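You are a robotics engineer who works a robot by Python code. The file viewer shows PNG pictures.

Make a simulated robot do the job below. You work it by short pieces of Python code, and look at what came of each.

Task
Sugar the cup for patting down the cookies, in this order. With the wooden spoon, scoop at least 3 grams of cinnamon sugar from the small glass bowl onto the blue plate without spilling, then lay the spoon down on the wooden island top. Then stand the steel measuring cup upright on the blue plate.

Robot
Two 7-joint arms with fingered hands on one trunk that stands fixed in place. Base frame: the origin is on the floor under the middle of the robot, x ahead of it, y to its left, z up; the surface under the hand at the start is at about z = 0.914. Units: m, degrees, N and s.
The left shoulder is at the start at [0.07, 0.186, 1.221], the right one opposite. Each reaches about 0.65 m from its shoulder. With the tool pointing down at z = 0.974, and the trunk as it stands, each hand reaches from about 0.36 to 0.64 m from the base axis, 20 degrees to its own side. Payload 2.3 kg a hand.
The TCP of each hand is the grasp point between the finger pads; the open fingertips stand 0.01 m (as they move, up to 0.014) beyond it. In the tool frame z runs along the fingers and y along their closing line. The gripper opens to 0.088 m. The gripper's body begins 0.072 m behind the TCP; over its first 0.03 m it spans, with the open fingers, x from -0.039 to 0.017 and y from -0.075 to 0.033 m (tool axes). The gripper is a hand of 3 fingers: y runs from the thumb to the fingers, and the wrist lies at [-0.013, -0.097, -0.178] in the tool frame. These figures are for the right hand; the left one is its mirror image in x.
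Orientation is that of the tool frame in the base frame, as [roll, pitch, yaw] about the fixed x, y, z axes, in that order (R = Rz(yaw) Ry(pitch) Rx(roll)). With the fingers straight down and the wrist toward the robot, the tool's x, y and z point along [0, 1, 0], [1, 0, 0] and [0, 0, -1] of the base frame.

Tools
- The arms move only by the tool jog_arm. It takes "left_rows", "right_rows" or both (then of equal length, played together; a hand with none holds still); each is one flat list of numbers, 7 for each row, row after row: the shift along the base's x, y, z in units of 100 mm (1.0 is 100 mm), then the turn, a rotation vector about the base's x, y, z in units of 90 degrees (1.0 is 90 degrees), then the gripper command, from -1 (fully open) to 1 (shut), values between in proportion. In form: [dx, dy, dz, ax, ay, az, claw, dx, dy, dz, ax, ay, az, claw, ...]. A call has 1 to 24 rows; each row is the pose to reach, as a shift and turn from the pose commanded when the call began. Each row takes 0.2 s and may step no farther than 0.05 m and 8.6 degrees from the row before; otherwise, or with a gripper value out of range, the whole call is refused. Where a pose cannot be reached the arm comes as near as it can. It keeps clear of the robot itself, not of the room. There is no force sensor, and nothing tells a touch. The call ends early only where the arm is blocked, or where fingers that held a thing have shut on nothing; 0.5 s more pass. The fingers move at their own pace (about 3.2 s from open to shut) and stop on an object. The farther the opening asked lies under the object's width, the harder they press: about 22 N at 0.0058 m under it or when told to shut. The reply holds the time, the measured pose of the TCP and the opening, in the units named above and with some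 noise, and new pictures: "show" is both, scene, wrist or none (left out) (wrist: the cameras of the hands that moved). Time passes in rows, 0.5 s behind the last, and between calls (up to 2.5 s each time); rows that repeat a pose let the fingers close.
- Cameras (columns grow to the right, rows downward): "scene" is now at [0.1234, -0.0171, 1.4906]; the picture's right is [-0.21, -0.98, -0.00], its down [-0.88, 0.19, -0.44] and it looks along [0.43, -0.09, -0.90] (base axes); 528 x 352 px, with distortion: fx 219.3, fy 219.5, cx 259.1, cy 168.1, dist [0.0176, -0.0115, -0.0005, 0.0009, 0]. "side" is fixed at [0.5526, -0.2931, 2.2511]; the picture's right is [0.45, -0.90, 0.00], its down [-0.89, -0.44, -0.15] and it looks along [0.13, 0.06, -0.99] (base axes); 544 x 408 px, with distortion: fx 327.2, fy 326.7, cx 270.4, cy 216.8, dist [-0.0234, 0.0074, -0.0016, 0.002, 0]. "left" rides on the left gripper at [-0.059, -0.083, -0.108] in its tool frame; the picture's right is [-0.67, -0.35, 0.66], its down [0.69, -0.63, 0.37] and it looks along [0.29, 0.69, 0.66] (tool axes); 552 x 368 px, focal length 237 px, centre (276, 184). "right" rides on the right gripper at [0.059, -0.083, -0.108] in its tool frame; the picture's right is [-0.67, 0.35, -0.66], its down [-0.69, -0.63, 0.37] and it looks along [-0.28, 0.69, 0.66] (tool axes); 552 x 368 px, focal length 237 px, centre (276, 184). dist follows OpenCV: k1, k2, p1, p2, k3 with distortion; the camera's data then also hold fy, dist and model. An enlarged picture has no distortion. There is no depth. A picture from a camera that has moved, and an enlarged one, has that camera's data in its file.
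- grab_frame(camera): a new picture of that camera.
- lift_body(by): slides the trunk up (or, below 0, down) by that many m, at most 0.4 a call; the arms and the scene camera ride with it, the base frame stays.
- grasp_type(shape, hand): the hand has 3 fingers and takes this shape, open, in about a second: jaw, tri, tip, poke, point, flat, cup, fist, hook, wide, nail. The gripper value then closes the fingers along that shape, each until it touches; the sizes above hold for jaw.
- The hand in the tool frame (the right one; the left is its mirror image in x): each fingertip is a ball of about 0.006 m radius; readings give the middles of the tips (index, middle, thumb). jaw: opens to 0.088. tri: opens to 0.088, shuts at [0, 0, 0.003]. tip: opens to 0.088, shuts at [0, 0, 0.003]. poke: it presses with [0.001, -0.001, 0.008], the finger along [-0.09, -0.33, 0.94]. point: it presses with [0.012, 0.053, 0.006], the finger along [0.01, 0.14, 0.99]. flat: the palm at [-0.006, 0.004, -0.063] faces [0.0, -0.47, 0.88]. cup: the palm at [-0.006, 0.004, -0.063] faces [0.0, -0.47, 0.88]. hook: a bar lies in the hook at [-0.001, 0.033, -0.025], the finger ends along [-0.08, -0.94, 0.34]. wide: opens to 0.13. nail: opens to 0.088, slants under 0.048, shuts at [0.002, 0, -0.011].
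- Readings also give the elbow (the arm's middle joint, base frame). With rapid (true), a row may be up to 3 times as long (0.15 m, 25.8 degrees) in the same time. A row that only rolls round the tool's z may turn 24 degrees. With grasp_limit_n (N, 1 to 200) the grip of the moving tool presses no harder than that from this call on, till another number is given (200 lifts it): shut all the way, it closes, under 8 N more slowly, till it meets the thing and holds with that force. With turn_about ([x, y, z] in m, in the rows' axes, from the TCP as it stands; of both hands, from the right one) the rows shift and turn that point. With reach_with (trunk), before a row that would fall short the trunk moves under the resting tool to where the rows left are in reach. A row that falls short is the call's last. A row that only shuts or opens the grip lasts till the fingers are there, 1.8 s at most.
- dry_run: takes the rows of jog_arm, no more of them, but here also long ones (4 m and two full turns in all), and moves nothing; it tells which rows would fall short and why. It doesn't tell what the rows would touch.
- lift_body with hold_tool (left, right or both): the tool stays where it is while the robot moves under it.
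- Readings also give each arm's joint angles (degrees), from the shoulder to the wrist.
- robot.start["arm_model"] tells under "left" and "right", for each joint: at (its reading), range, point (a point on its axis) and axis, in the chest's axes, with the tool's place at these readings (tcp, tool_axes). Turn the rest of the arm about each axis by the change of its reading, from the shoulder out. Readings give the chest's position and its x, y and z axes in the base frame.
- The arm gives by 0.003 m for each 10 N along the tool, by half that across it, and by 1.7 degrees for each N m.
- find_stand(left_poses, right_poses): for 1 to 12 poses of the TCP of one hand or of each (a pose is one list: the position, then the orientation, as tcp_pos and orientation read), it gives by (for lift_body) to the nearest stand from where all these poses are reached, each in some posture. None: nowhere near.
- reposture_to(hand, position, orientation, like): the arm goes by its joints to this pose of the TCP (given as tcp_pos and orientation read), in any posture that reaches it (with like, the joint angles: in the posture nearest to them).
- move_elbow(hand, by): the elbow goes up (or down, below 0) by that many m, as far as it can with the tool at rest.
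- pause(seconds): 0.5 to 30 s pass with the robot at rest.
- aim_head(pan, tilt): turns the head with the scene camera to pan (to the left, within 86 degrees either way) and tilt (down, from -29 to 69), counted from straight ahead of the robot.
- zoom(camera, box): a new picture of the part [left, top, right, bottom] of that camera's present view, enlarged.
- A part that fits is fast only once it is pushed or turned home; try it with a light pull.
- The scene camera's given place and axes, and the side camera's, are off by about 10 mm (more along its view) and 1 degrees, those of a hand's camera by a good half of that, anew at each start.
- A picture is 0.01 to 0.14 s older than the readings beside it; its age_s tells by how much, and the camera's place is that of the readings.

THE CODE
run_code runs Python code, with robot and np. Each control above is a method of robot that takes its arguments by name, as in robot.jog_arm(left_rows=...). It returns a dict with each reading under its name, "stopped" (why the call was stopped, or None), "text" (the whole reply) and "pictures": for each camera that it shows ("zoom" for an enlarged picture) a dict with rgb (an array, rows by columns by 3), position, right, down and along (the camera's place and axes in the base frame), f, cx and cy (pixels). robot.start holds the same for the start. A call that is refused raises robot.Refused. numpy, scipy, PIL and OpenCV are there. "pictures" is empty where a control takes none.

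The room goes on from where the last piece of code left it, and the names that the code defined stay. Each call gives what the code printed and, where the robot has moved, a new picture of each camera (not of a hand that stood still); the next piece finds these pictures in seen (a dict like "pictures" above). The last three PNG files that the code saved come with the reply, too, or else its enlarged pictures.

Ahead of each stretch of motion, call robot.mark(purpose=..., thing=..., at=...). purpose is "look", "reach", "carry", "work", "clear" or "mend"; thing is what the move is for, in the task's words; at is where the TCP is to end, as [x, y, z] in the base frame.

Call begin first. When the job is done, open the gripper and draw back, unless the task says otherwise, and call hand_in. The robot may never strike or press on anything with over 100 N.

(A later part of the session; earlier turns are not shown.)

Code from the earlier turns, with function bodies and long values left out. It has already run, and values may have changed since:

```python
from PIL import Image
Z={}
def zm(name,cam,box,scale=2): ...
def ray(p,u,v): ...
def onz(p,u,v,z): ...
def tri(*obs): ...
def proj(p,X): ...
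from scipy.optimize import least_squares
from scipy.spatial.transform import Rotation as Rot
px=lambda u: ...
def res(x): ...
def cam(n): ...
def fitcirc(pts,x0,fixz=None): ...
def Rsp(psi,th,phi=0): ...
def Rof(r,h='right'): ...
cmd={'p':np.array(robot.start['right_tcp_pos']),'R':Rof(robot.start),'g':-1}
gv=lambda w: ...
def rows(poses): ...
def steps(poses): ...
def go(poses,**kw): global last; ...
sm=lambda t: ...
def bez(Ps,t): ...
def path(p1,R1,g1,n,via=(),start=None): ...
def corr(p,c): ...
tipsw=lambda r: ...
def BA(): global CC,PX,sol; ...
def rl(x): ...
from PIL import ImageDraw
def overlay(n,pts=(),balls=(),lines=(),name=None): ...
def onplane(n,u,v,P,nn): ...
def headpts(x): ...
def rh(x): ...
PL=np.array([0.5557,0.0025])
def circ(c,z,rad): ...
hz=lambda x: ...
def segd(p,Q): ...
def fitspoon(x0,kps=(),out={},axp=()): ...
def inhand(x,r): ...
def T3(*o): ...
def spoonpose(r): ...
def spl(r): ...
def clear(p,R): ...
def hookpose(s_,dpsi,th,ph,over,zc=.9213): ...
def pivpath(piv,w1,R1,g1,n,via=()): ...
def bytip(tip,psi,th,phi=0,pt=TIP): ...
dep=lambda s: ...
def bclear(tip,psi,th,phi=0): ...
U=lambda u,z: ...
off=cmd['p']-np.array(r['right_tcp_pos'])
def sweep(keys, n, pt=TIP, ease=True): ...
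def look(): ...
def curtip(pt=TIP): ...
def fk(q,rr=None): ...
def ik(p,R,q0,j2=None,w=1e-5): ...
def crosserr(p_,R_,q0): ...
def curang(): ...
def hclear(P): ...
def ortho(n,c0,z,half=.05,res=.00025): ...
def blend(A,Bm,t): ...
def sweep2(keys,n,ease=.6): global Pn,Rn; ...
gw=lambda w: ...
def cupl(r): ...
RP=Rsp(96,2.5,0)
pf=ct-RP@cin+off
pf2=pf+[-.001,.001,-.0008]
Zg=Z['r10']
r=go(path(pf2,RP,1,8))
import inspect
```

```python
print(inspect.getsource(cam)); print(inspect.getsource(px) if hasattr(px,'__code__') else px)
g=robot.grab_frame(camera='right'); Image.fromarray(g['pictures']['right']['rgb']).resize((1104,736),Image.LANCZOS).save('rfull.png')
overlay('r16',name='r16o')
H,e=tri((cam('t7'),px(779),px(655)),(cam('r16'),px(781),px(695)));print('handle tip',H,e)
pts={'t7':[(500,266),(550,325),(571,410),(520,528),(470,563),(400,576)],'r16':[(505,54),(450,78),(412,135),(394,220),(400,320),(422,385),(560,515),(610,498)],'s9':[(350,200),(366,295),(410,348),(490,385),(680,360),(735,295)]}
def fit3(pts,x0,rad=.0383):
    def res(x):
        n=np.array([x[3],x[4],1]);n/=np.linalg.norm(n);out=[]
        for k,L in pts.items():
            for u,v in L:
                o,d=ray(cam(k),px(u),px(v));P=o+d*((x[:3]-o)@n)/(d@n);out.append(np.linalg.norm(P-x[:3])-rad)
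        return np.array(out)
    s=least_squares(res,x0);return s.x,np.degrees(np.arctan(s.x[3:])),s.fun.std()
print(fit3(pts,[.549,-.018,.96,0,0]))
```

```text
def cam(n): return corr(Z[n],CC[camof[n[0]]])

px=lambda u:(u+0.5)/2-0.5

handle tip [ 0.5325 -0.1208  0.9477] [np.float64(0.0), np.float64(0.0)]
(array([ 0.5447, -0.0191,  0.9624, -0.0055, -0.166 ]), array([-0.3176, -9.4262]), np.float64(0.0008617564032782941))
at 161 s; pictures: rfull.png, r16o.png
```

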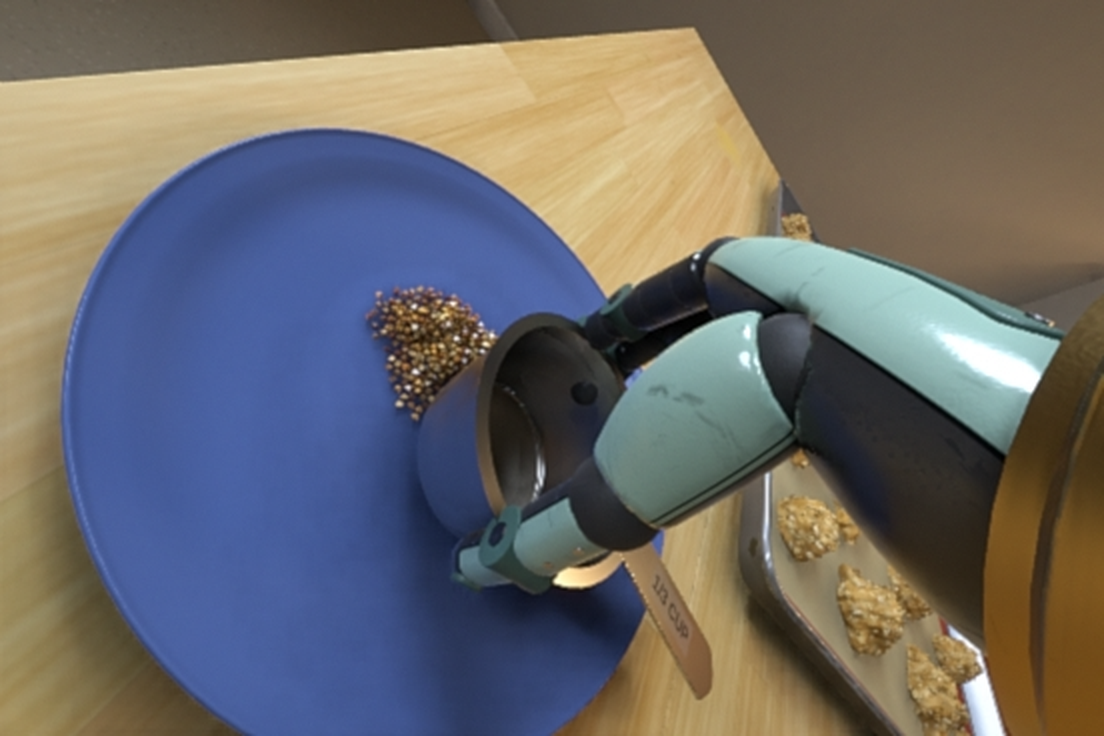

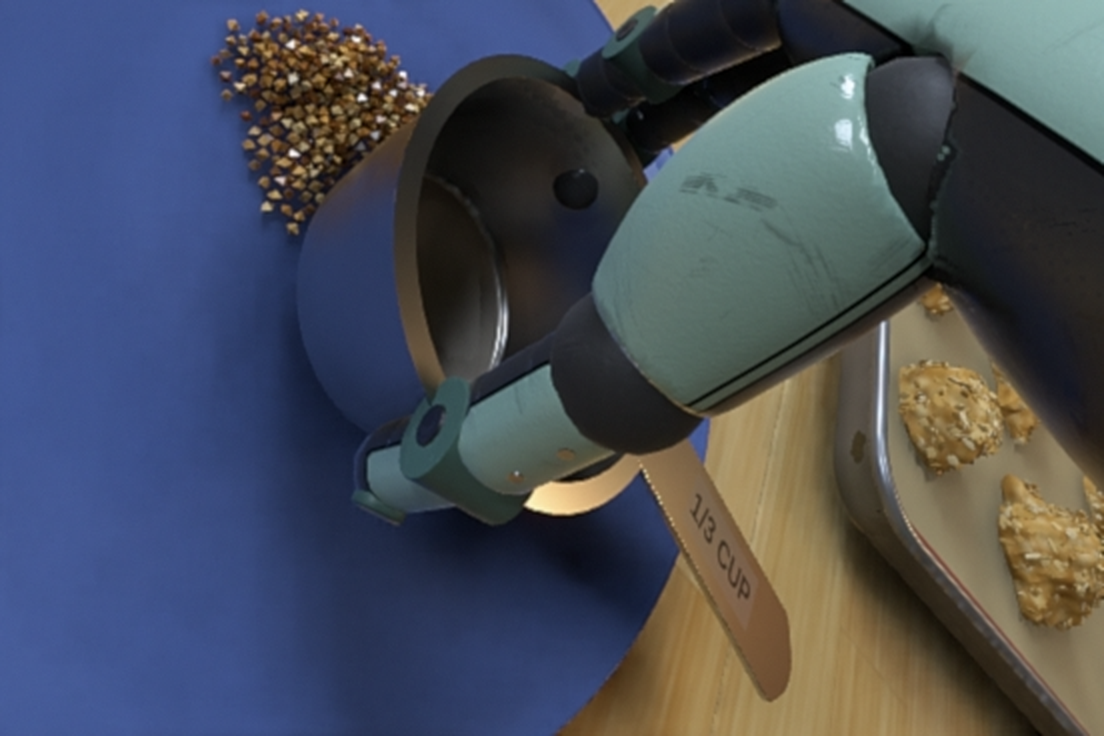

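```python
print(tipsw(r), r['right_tcp_pos'], r['right_joint_angles'] if 'right_joint_angles' in r else [k for k in r])
rimc=np.array([0.5455,-0.0191,0.9624]);tcp=np.array(r['right_tcp_pos'])
for a in (0,-4,-6,-8):
    Rn=Rot.from_rotvec(np.radians(a)*cmd['R'][:,1]).as_matrix()
    tgt=np.r_[PL+[-0.012,-0.029],0.9600]
    pn=tgt-Rn@(rimc-tcp)+off
    P=path(pn,Rn@cmd['R'],1.0,8,via=[cmd['p']+[0,0,.010],pn+[0,0,.011]])
    d=robot.dry_run(right_rows=rows(P));print(a,pn,(Rn@cmd['R'])[:,2],d['text'][:400])
```

```text
[[ 0.5874 -0.0058  0.9464]
 [ 0.5838 -0.0197  0.9492]
 [ 0.5069 -0.0209  0.9483]] [0.5493, -0.0145, 0.9515] ['stopped', 'text', 'time_s', 'left_tcp_pos', 'left_orientation', 'left_opening', 'left_shape', 'left_fingertips', 'left_joint angles', 'left_elbow', 'right_tcp_pos', 'right_orientation', 'right_opening', 'right_shape', 'right_fingertips', 'right_joint angles', 'right_elbow', "right joints allow a turn about the tool's z of", 'trunk travel left (down, up)', 'chest position', 'chest axes', 'head pan, tilt', 'pictures']
0 [ 0.5488 -0.0234  0.9484] [ 0.0046 -0.0434 -0.999 ] every row is in reach
right fingertips at the last pose, as now bent (base frame): [[0.584, -0.013, 0.943], [0.581, -0.027, 0.946], [0.507, -0.027, 0.946]]
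-4 [ 0.5489 -0.0242  0.9482] [ 0.0118 -0.1126 -0.9936] every row is in reach
right fingertips at the last pose, as now bent (base frame): [[0.584, -0.014, 0.943], [0.581, -0.028, 0.946], [0.507, -0.028, 0.945]]
-6 [ 0.5489 -0.0246  0.9481] [ 0.0155 -0.147  -0.989 ] every row is in reach
right fingertips at the last pose, as now bent (base frame): [[0.584, -0.015, 0.942], [0.581, -0.029, 0.947], [0.507, -0.028, 0.945]]
-8 [ 0.5489 -0.025   0.948 ] [ 0.019  -0.1812 -0.9833] every row is in reach
right fingertips at the last pose, as now bent (base frame): [[0.584, -0.015, 0.942], [0.581, -0.029, 0.947], [0.507, -0.029, 0.945]]
at 164 s; pictures: scene, right, side
```

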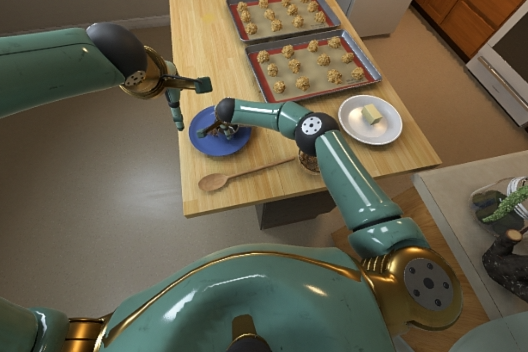

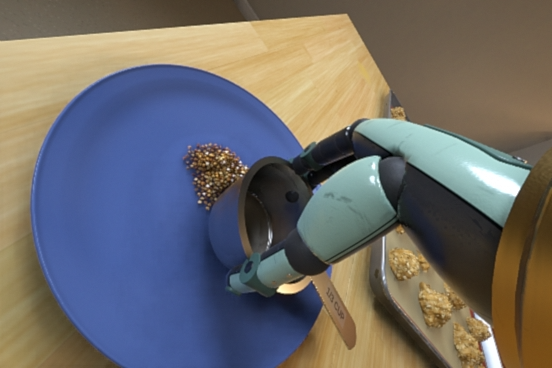

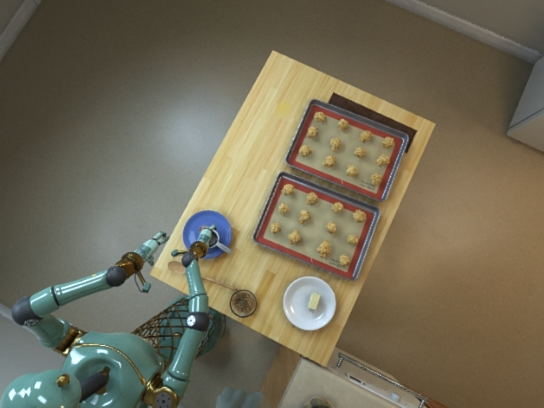

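```python
Rn=Rot.from_rotvec(np.radians(-7)*cmd['R'][:,1]).as_matrix()
tgt=np.r_[PL+[-0.011,-0.031],0.9605]
pn=tgt-Rn@(rimc-tcp)+off
P=path(pn,Rn@cmd['R'],1.0,8,via=[cmd['p']+[0,0,.010],pn+[0,0,.011]])
robot.mark(purpose='carry',thing='steel measuring cup',at=[float(v) for v in pn])
r=go(P)
print(Z['r16'].get('box'))
zm('s11','scene',[185,95,285,165])
zm('t9','side',[190,215,245,262])
zm('r17','right',[130,130,430,360])
```

```text
time_s: 166.0
right_tcp_pos: [0.5483, -0.0248, 0.9497]
right_orientation: [179.8, 9.3, 96.1]
right_opening: 0.0688
right_shape: wide
right_fingertips: [[0.0049, 0.0369, 0.0052], [-0.0086, 0.0323, 0.004], [0.0, -0.041, 0.0031]]
right_joint angles: [89.6, -3.8, 57.7, 48.8, 70.8, 49.2, -118.1]
right_elbow: [0.2959, -0.1503, 1.2083]
right joints allow a turn about the tool's z of: [20.0, -30.0]
trunk travel left (down, up): [-0.779, 0.061]
chest position: [0.0063, 0.001, 1.2209]
chest axes: [[1.0, 0.0, -0.005], [0.0, 1.0, -0.0006], [0.005, 0.0006, 1.0]]
head pan, tilt: [-12.2, 63.6]
stopped None err [-0.0016  0.002   0.0012] [ 0.2197 -0.1751  0.1327]
None
at 167 s; pictures: scene, right, side, s11.png, t9.png, r17.png
```

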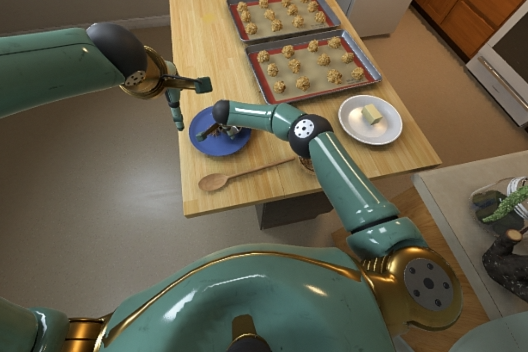

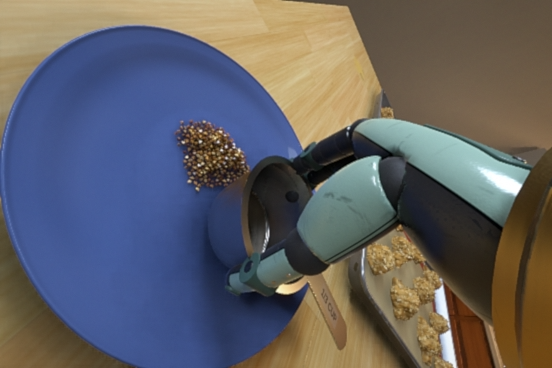

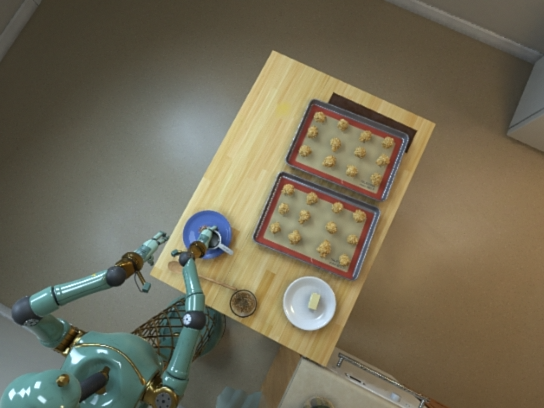

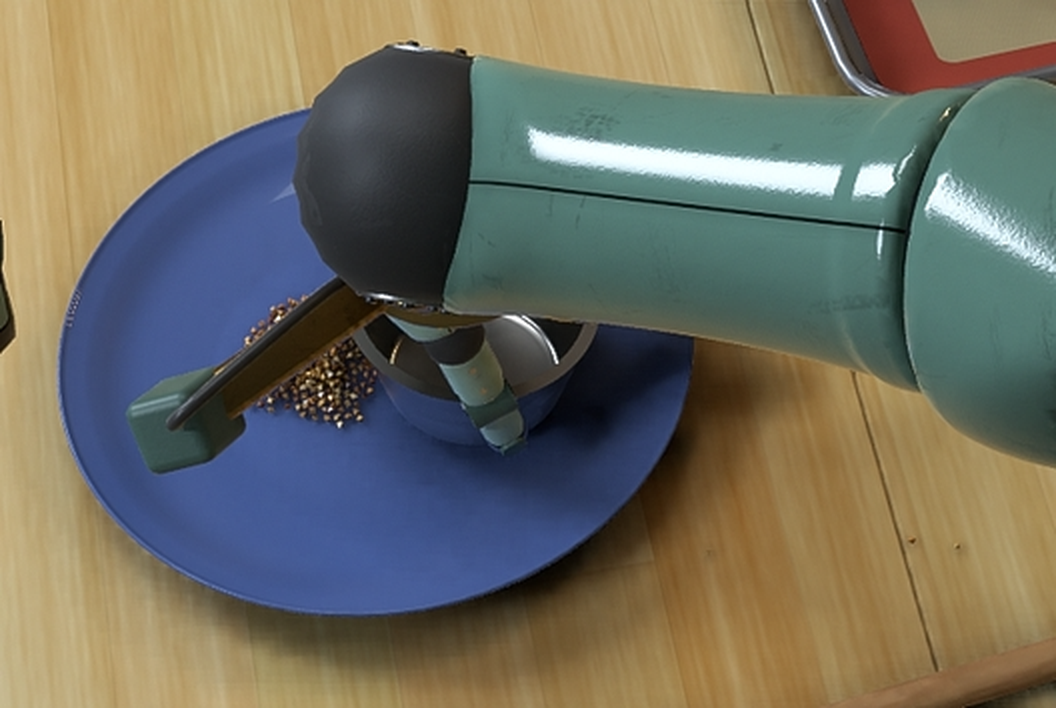

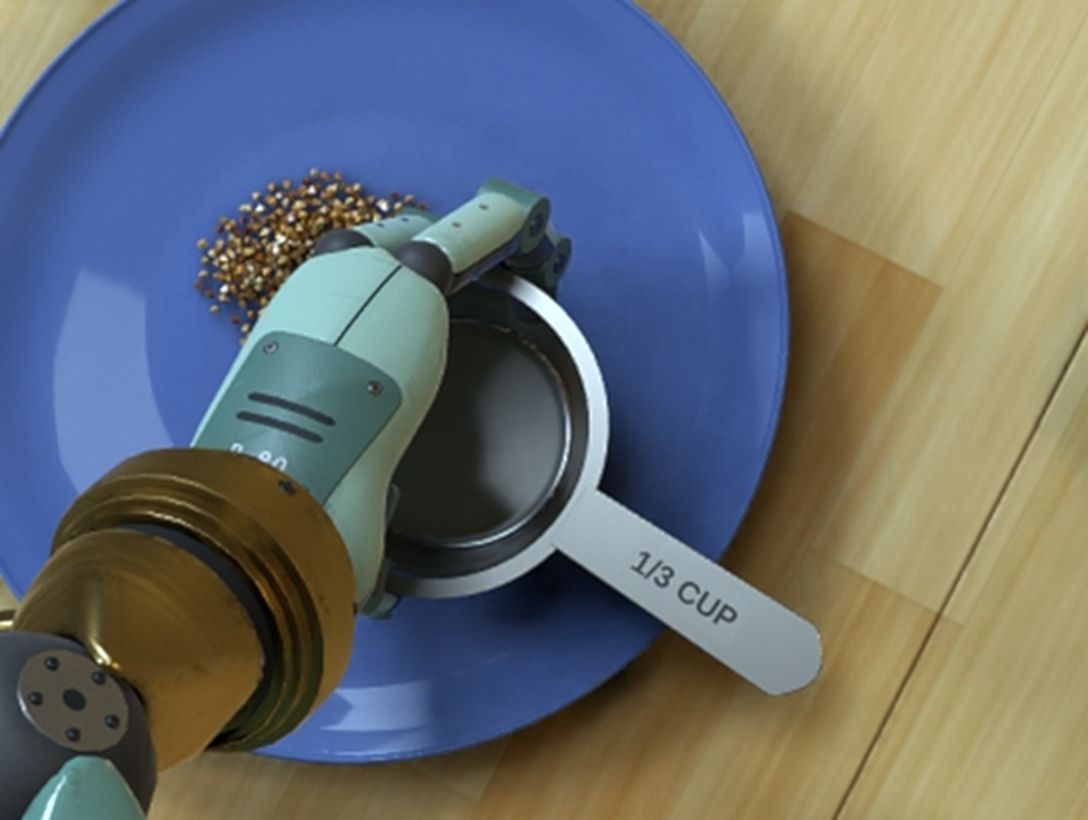

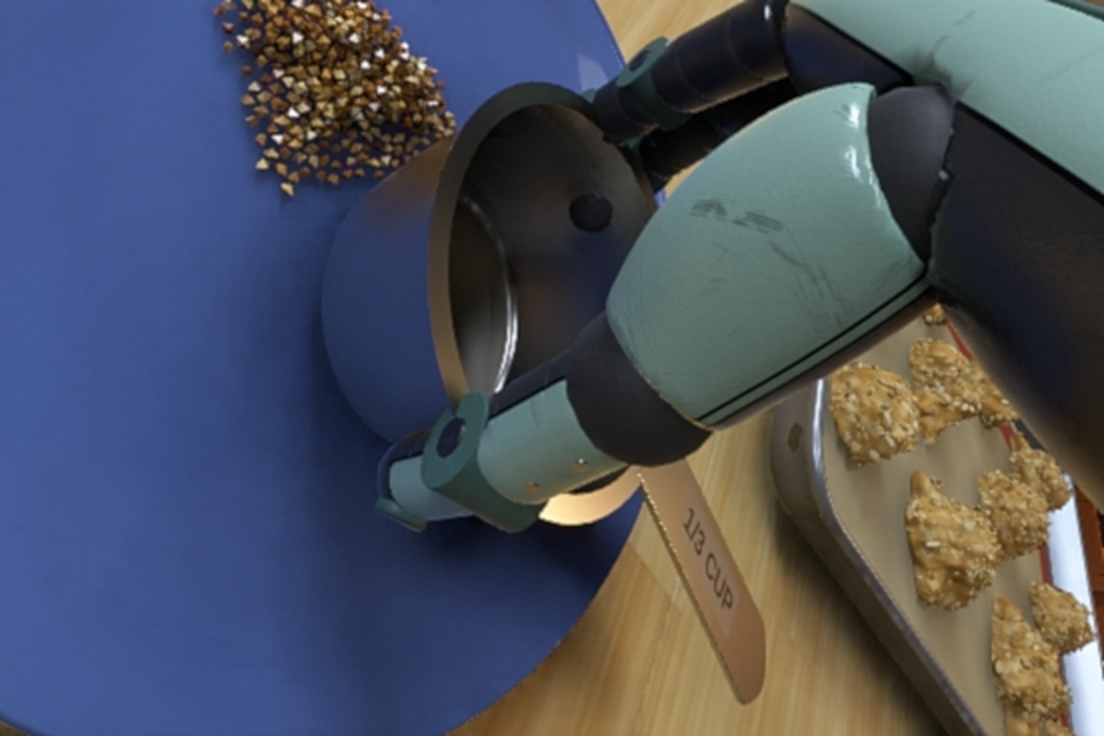

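```python
H,e=tri((cam('t9'),px(812),px(678)),(cam('r17'),px(757),px(699)));print('handle tip',H,e)
pts={'t9':[(530,283),(580,330),(609,425),(598,488),(553,552),(500,587),(430,599)],'r17':[(532,82),(480,107),(445,165),(428,250),(433,335),(452,403),(570,526),(620,506)],'s11':[(356,345),(400,381),(450,400),(550,383),(590,345)]}
print(fit3(pts,[.545,-.028,.96,0,0]))
for dp,Rr in (([0,0,.05],cmd['R']),([-0.05,-0.10,.13],Rsp(96,0,0))):
    P=path(cmd['p']+dp,Rr,gw(.11),10,via=[cmd['p']+[0,-.003,.05],cmd['p']+[0,-.005,.10]] if dp[0] else [])
    print(robot.dry_run(right_rows=rows(P))['text'])
```

```text
handle tip [ 0.5311 -0.1307  0.9531] [np.float64(0.0002), np.float64(0.0002)]
(array([ 0.5443, -0.0289,  0.9618,  0.0147, -0.1247]), array([ 0.8447, -7.1106]), np.float64(0.0009531375933315934))
every row is in reach
right fingertips at the last pose, as now bent (base frame): [[0.585, -0.017, 0.993], [0.583, -0.031, 0.996], [0.508, -0.03, 0.996]]
every row is in reach
right fingertips at the last pose, as now bent (base frame): [[0.535, -0.116, 1.074], [0.532, -0.13, 1.075], [0.458, -0.129, 1.076]]
at 170 s; pictures: scene, side
```

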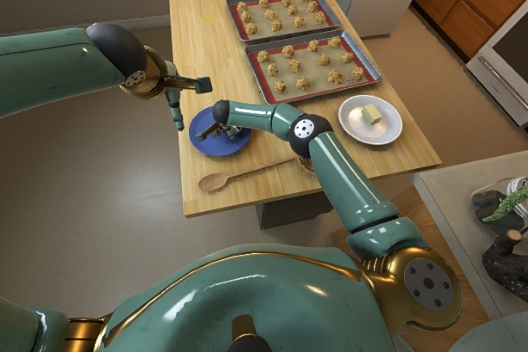

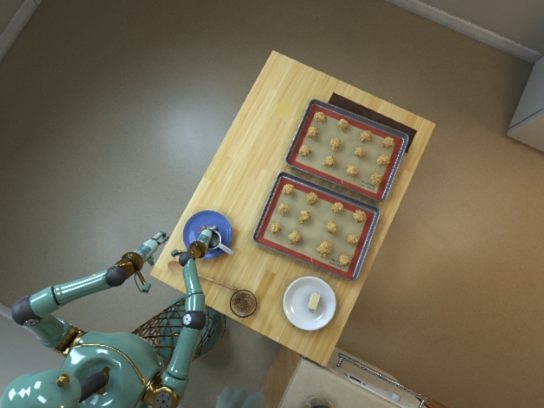

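```python
robot.mark(purpose='clear',thing='steel measuring cup',at=[float(v) for v in cmd['p']])
r=go([(cmd['p'],cmd['R'],gw(.108))])
zm('s12','scene',[185,95,285,165])
zm('t10','side',[190,215,245,262])
zm('r18','right',[130,130,430,360])
```

```text
time_s: 171.4
right_tcp_pos: [0.5491, -0.0247, 0.9485]
right_orientation: [179.8, 9.3, 96.1]
right_opening: 0.1097
right_shape: wide
right_fingertips: [[0.0055, 0.0587, -0.004], [-0.0098, 0.0593, -0.0025], [-0.0001, -0.0601, -0.0037]]
right_joint angles: [89.5, -3.8, 57.7, 48.8, 70.7, 49.2, -118.0]
right_elbow: [0.2982, -0.1494, 1.2044]
right joints allow a turn about the tool's z of: [20.0, -30.0]
trunk travel left (down, up): [-0.779, 0.061]
chest position: [0.0076, 0.001, 1.2216]
chest axes: [[1.0, 0.0, -0.0055], [0.0, 1.0, -0.0005], [0.0055, 0.0005, 1.0]]
head pan, tilt: [-12.2, 63.6]
stopped None err [-0.0008  0.0021 -0.    ] [ 0.2197 -0.1751  0.1327]
at 172 s; pictures: scene, right, side, s12.png, t10.png, r18.png
```

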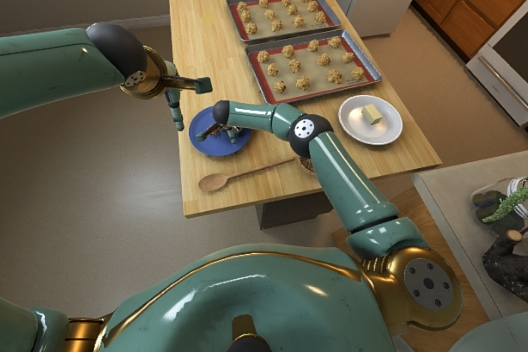

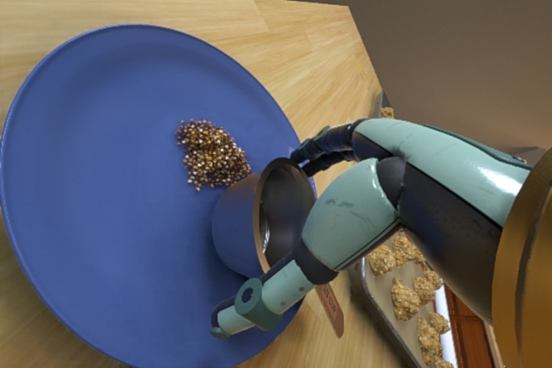

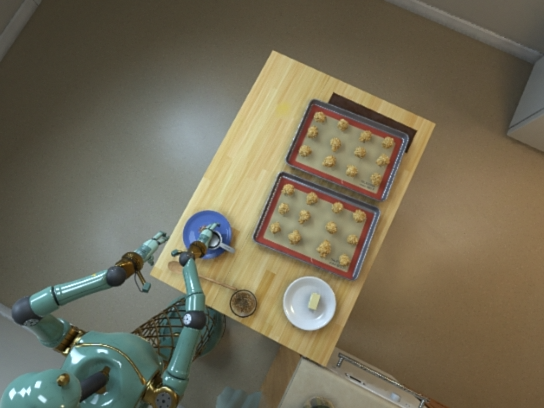

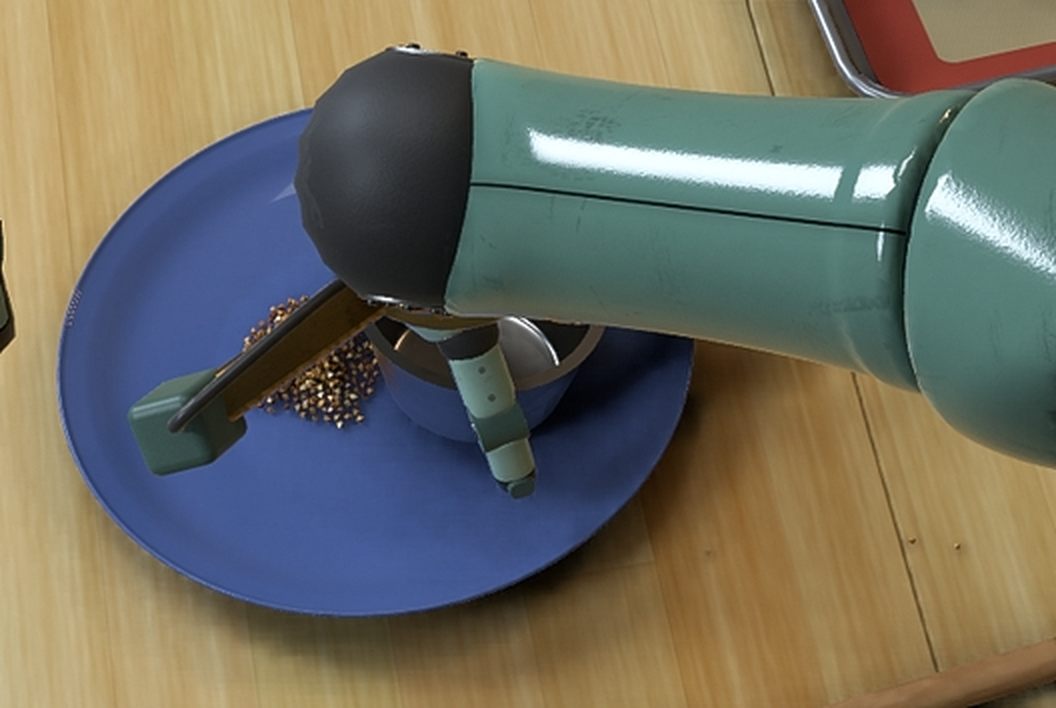

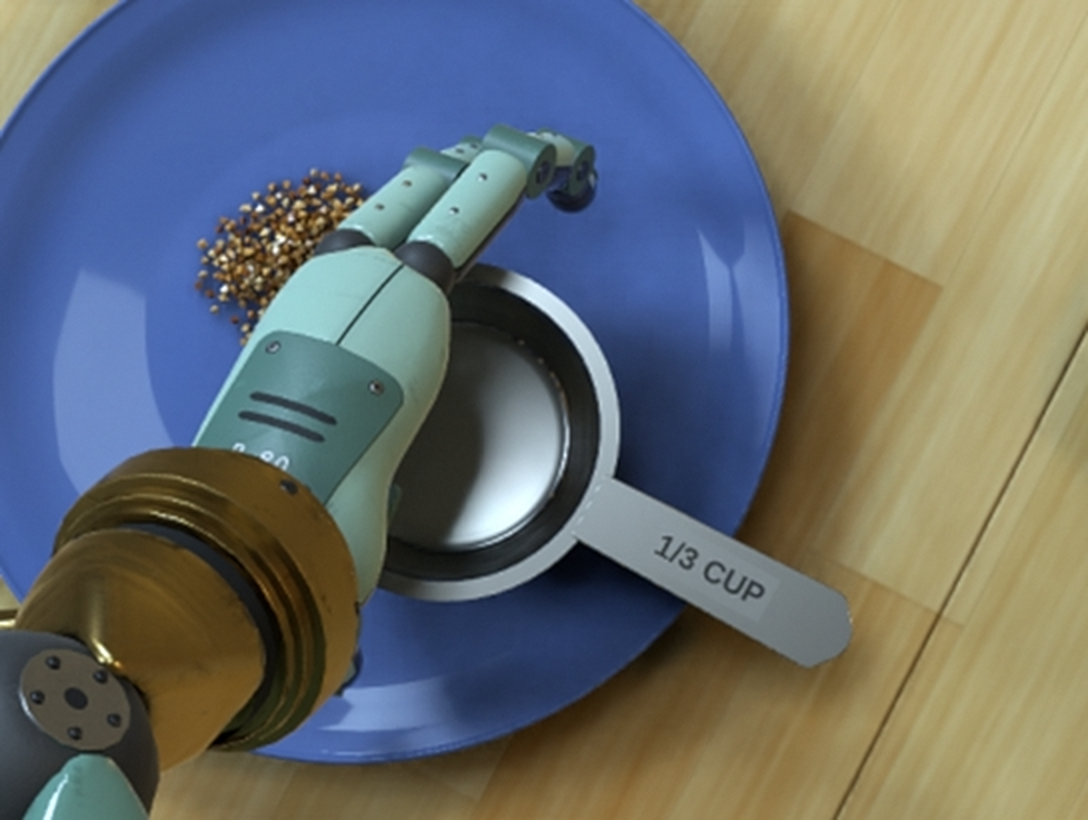

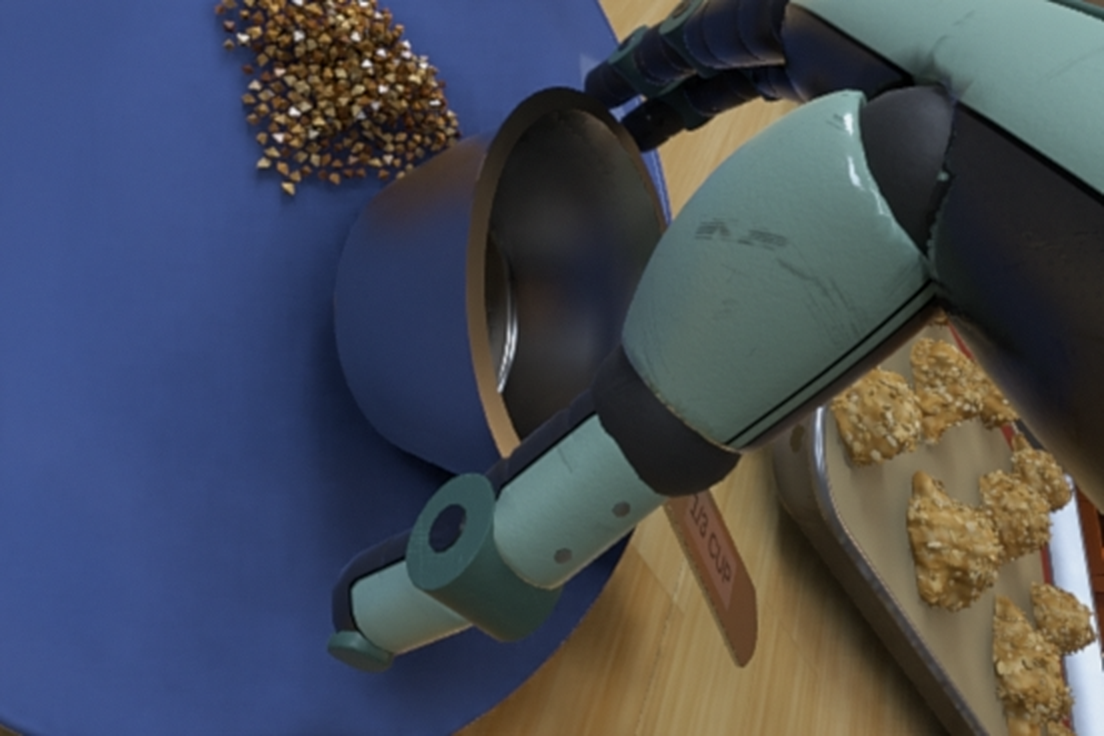

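```python
H,e=tri((cam('t10'),px(844),px(645)),(cam('r18'),px(749),px(663)));print('handle tip',H,e)
pts={'t10':[(480,263),(540,287),(590,336),(620,425),(613,475),(574,545),(510,587),(440,602),(385,590)],'r18':[(555,87),(520,104),(487,152),(470,220),(466,300),(476,380),(498,448),(640,150),(665,215)],'s12':[(367,335),(400,367),(450,388),(550,379),(585,353),(603,327)]}
f=fit3(pts,[.545,-.028,.96,0,0]);print(f)
x=f[0];n=np.array([x[3],x[4],1]);n/=np.linalg.norm(n)
def ring(c,n,rad):
    e1=np.cross(n,[0,1,0]);e1/=np.linalg.norm(e1);e2=np.cross(n,e1);t=np.linspace(0,2*np.pi,60)[:,None]
    return c+rad*(np.cos(t)*e1+np.sin(t)*e2)
for k in pts: overlay(k,lines=[ring(x[:3],n,.0383),ring(x[:3]-.0392*n,n,.029)],pts=[np.r_[PL+[-.020,-.019],.922],np.r_[PL+[-.024,-.013],.922]],name=k+'o')
print('bottom centre',x[:3]-.0392*n, 'lowest',ring(x[:3]-.0392*n,n,.029)[:,2].min())
```

```text
handle tip [ 0.5409 -0.133   0.9465] [np.float64(0.0001), np.float64(0.0001)]
(array([ 0.5445, -0.0316,  0.9652,  0.029 , -0.1548]), array([ 1.6614, -8.7982]), np.float64(0.0008574039333939786))
bottom centre [ 0.5434 -0.0256  0.9265] lowest 0.9219471718037208
at 172 s; pictures: t10o.png, r18o.png, s12o.png
```

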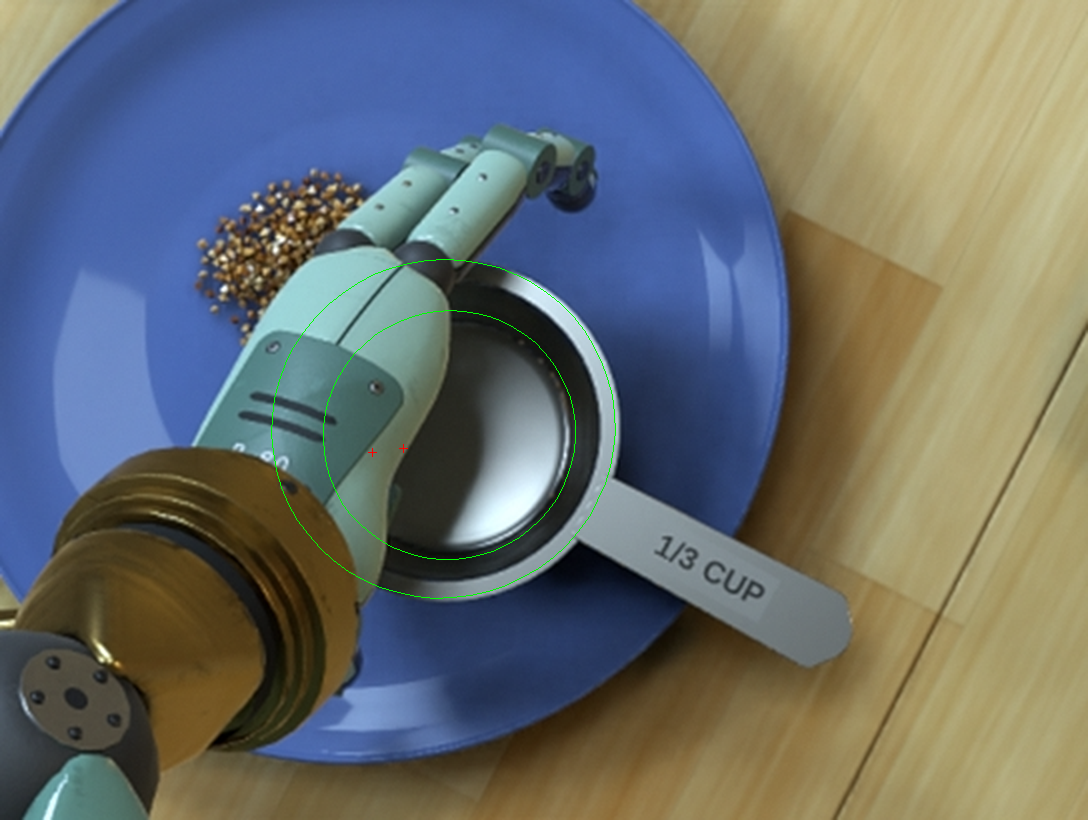

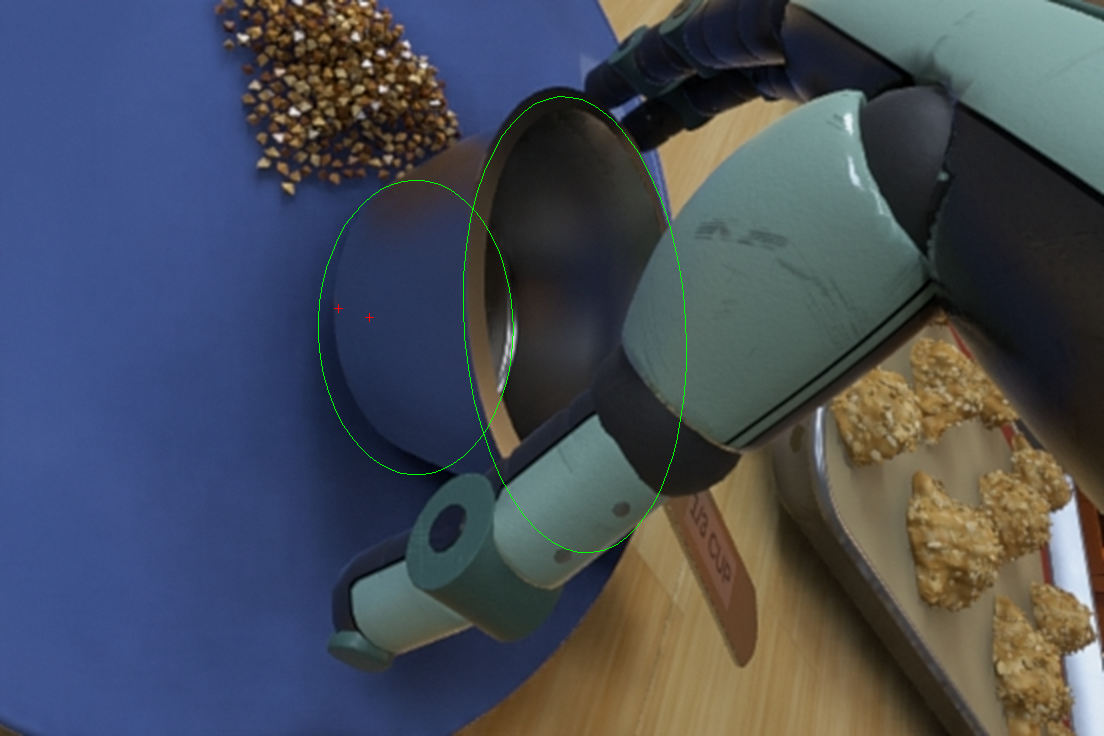

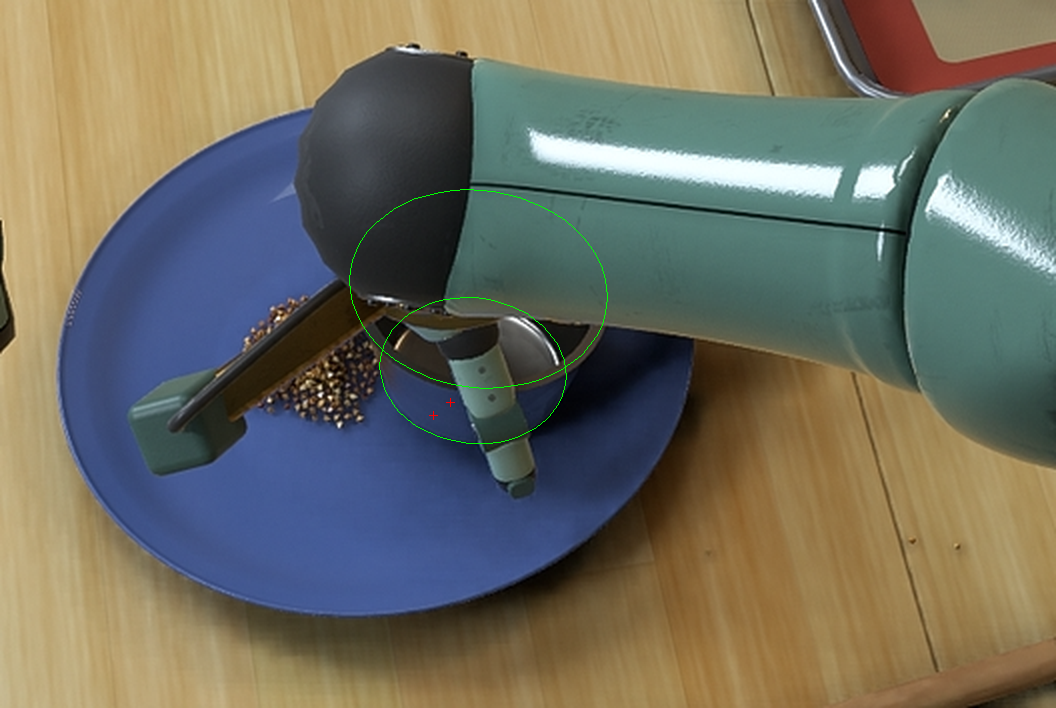

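```python
print(list(Z))
print('mono r18',fit3({'r18':pts['r18']},[.545,-.03,.963,0,-.1]))
print('mono r17',fit3({'r17':[(532,82),(480,107),(445,165),(428,250),(433,335),(452,403),(570,526),(620,506)]},[.545,-.03,.963,0,-.1]))
zm('r19','right',[190,140,360,300])
zm('l11','left',[350,130,470,230])
zm('s13','scene',[205,112,255,145])
```

```text
['s1', 's2', 't1', 'l1', 'r1', 'r2', 's3', 's4', 't2', 'l2', 'r3', 't3', 'r4', 'l3', 's5', 'r5', 'r6', 'l4', 's6', 't4', 'r7', 's7', 's8', 'l5', 'r8', 'r9', 's9', 't5', 's10', 'r10', 'l6', 'r11', 'r12', 'r13', 'l7', 's11', 's0', 't0', 't6', 's12', 't7', 't8', 's13', 'r14', 'r15', 's14', 't9', 'l8', 's15', 't10', 't0b', 's0b', 'r16', 'l10', 'r17', 'r18']
mono r18 (array([ 0.5485, -0.0308,  0.9631,  0.0266, -0.1671]), array([ 1.5226, -9.4871]), np.float64(0.00010659565299057054))
mono r17 (array([ 0.5451, -0.0275,  0.9639,  0.0129, -0.0928]), array([ 0.7373, -5.3044]), np.float64(9.391256638393429e-05))
at 172 s; pictures: r19.png, l11.png, s13.png
```

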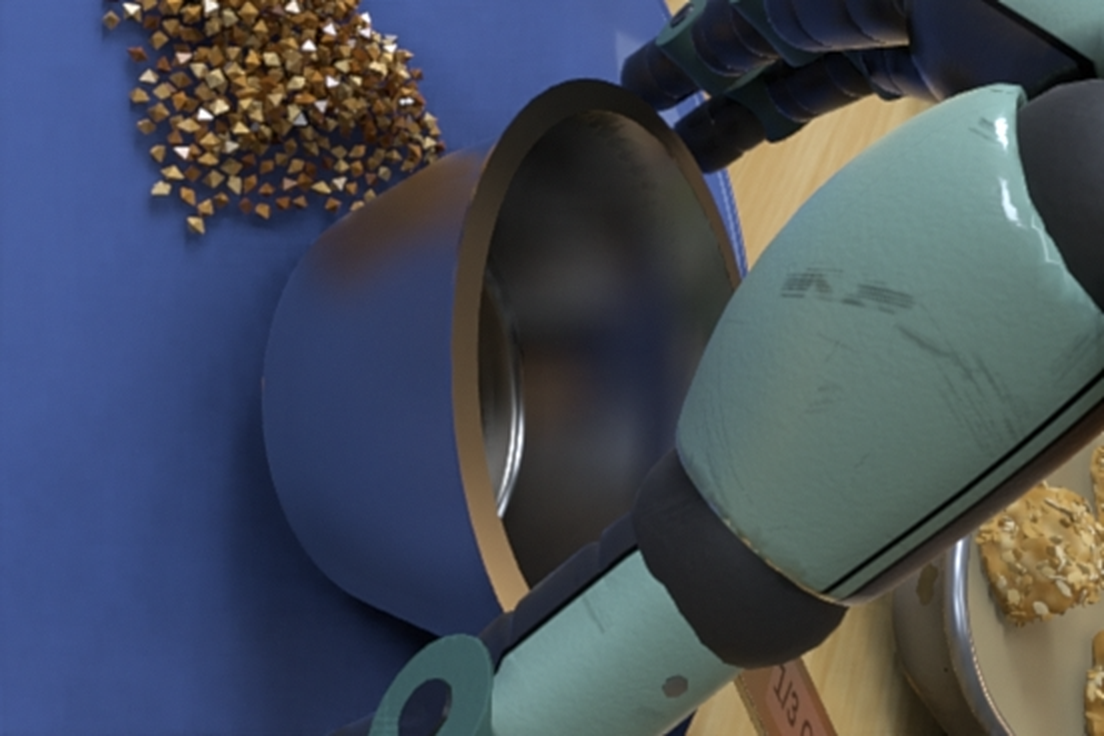

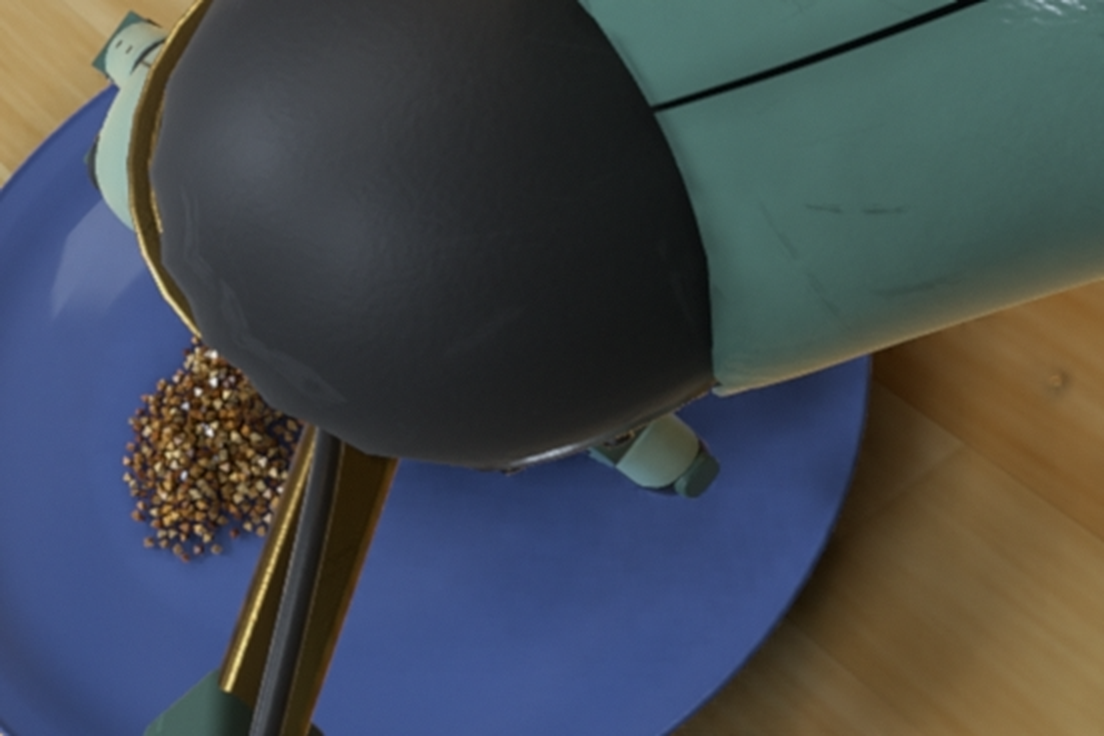

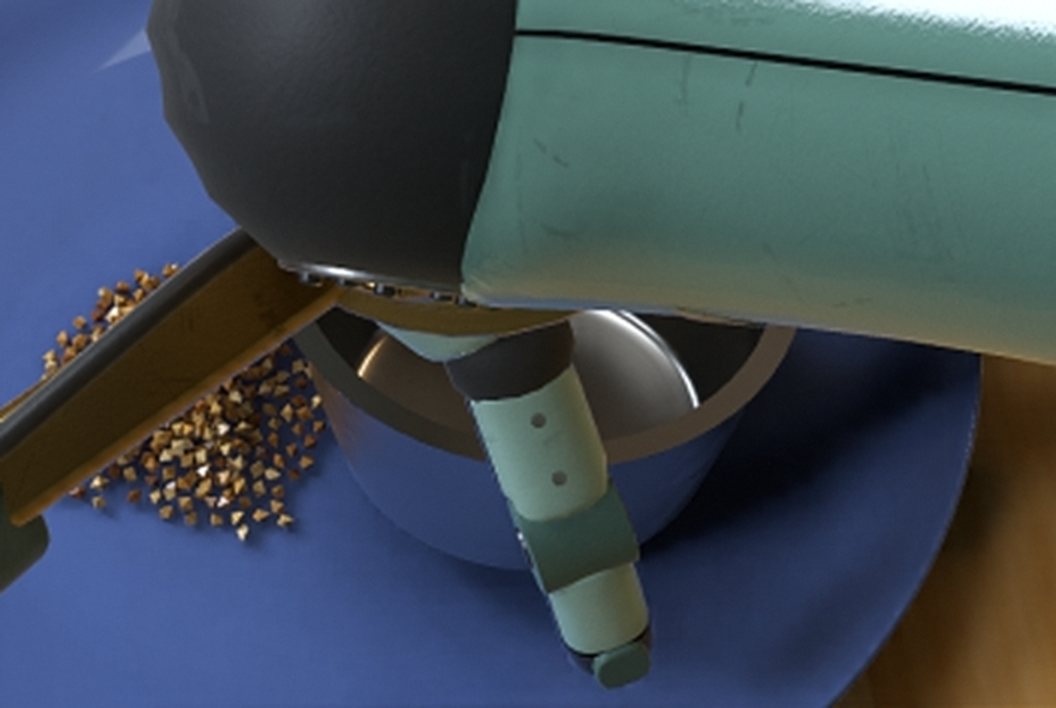

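```python
import cv2
def ortho(n,z=.922,half=.08,res=.0002,rings=()):
    c=cam(n);N=int(2*half/res);ii,jj=np.mgrid[0:N,0:N]
    X=PL[0]+half-ii*res;Y=PL[1]+half-jj*res
    uv=proj(c,np.c_[X.ravel(),Y.ravel(),np.full(N*N,z)]).reshape(N,N,2).astype(np.float32)
    im=Image.fromarray(cv2.remap(c['rgb'],uv[...,0],uv[...,1],cv2.INTER_CUBIC));d=ImageDraw.Draw(im)
    for (dx,dy,rad,col) in rings:
        u=(half-dy)/res;v=(half-dx)/res;q=rad/res;d.ellipse([u-q,v-q,u+q,v+q],outline=col)
    d.text((5,5),n,fill=(255,255,0));return im
rg=[(0,0,.054,(255,255,0)),(-.0115,-.028,.028,(255,0,0)),(.004,-.040,.028,(0,255,0))]
ims=[ortho(n,rings=rg).resize((560,560),Image.LANCZOS) for n in ('s15','s14','l8','r15','s0b','r18')]
W=Image.new('RGB',(1680,1120))
for i,im in enumerate(ims):W.paste(im,(560*(i%3),560*(i//3)))
W.save('map.png')
```

```text
at 172 s; pictures: map.png
```

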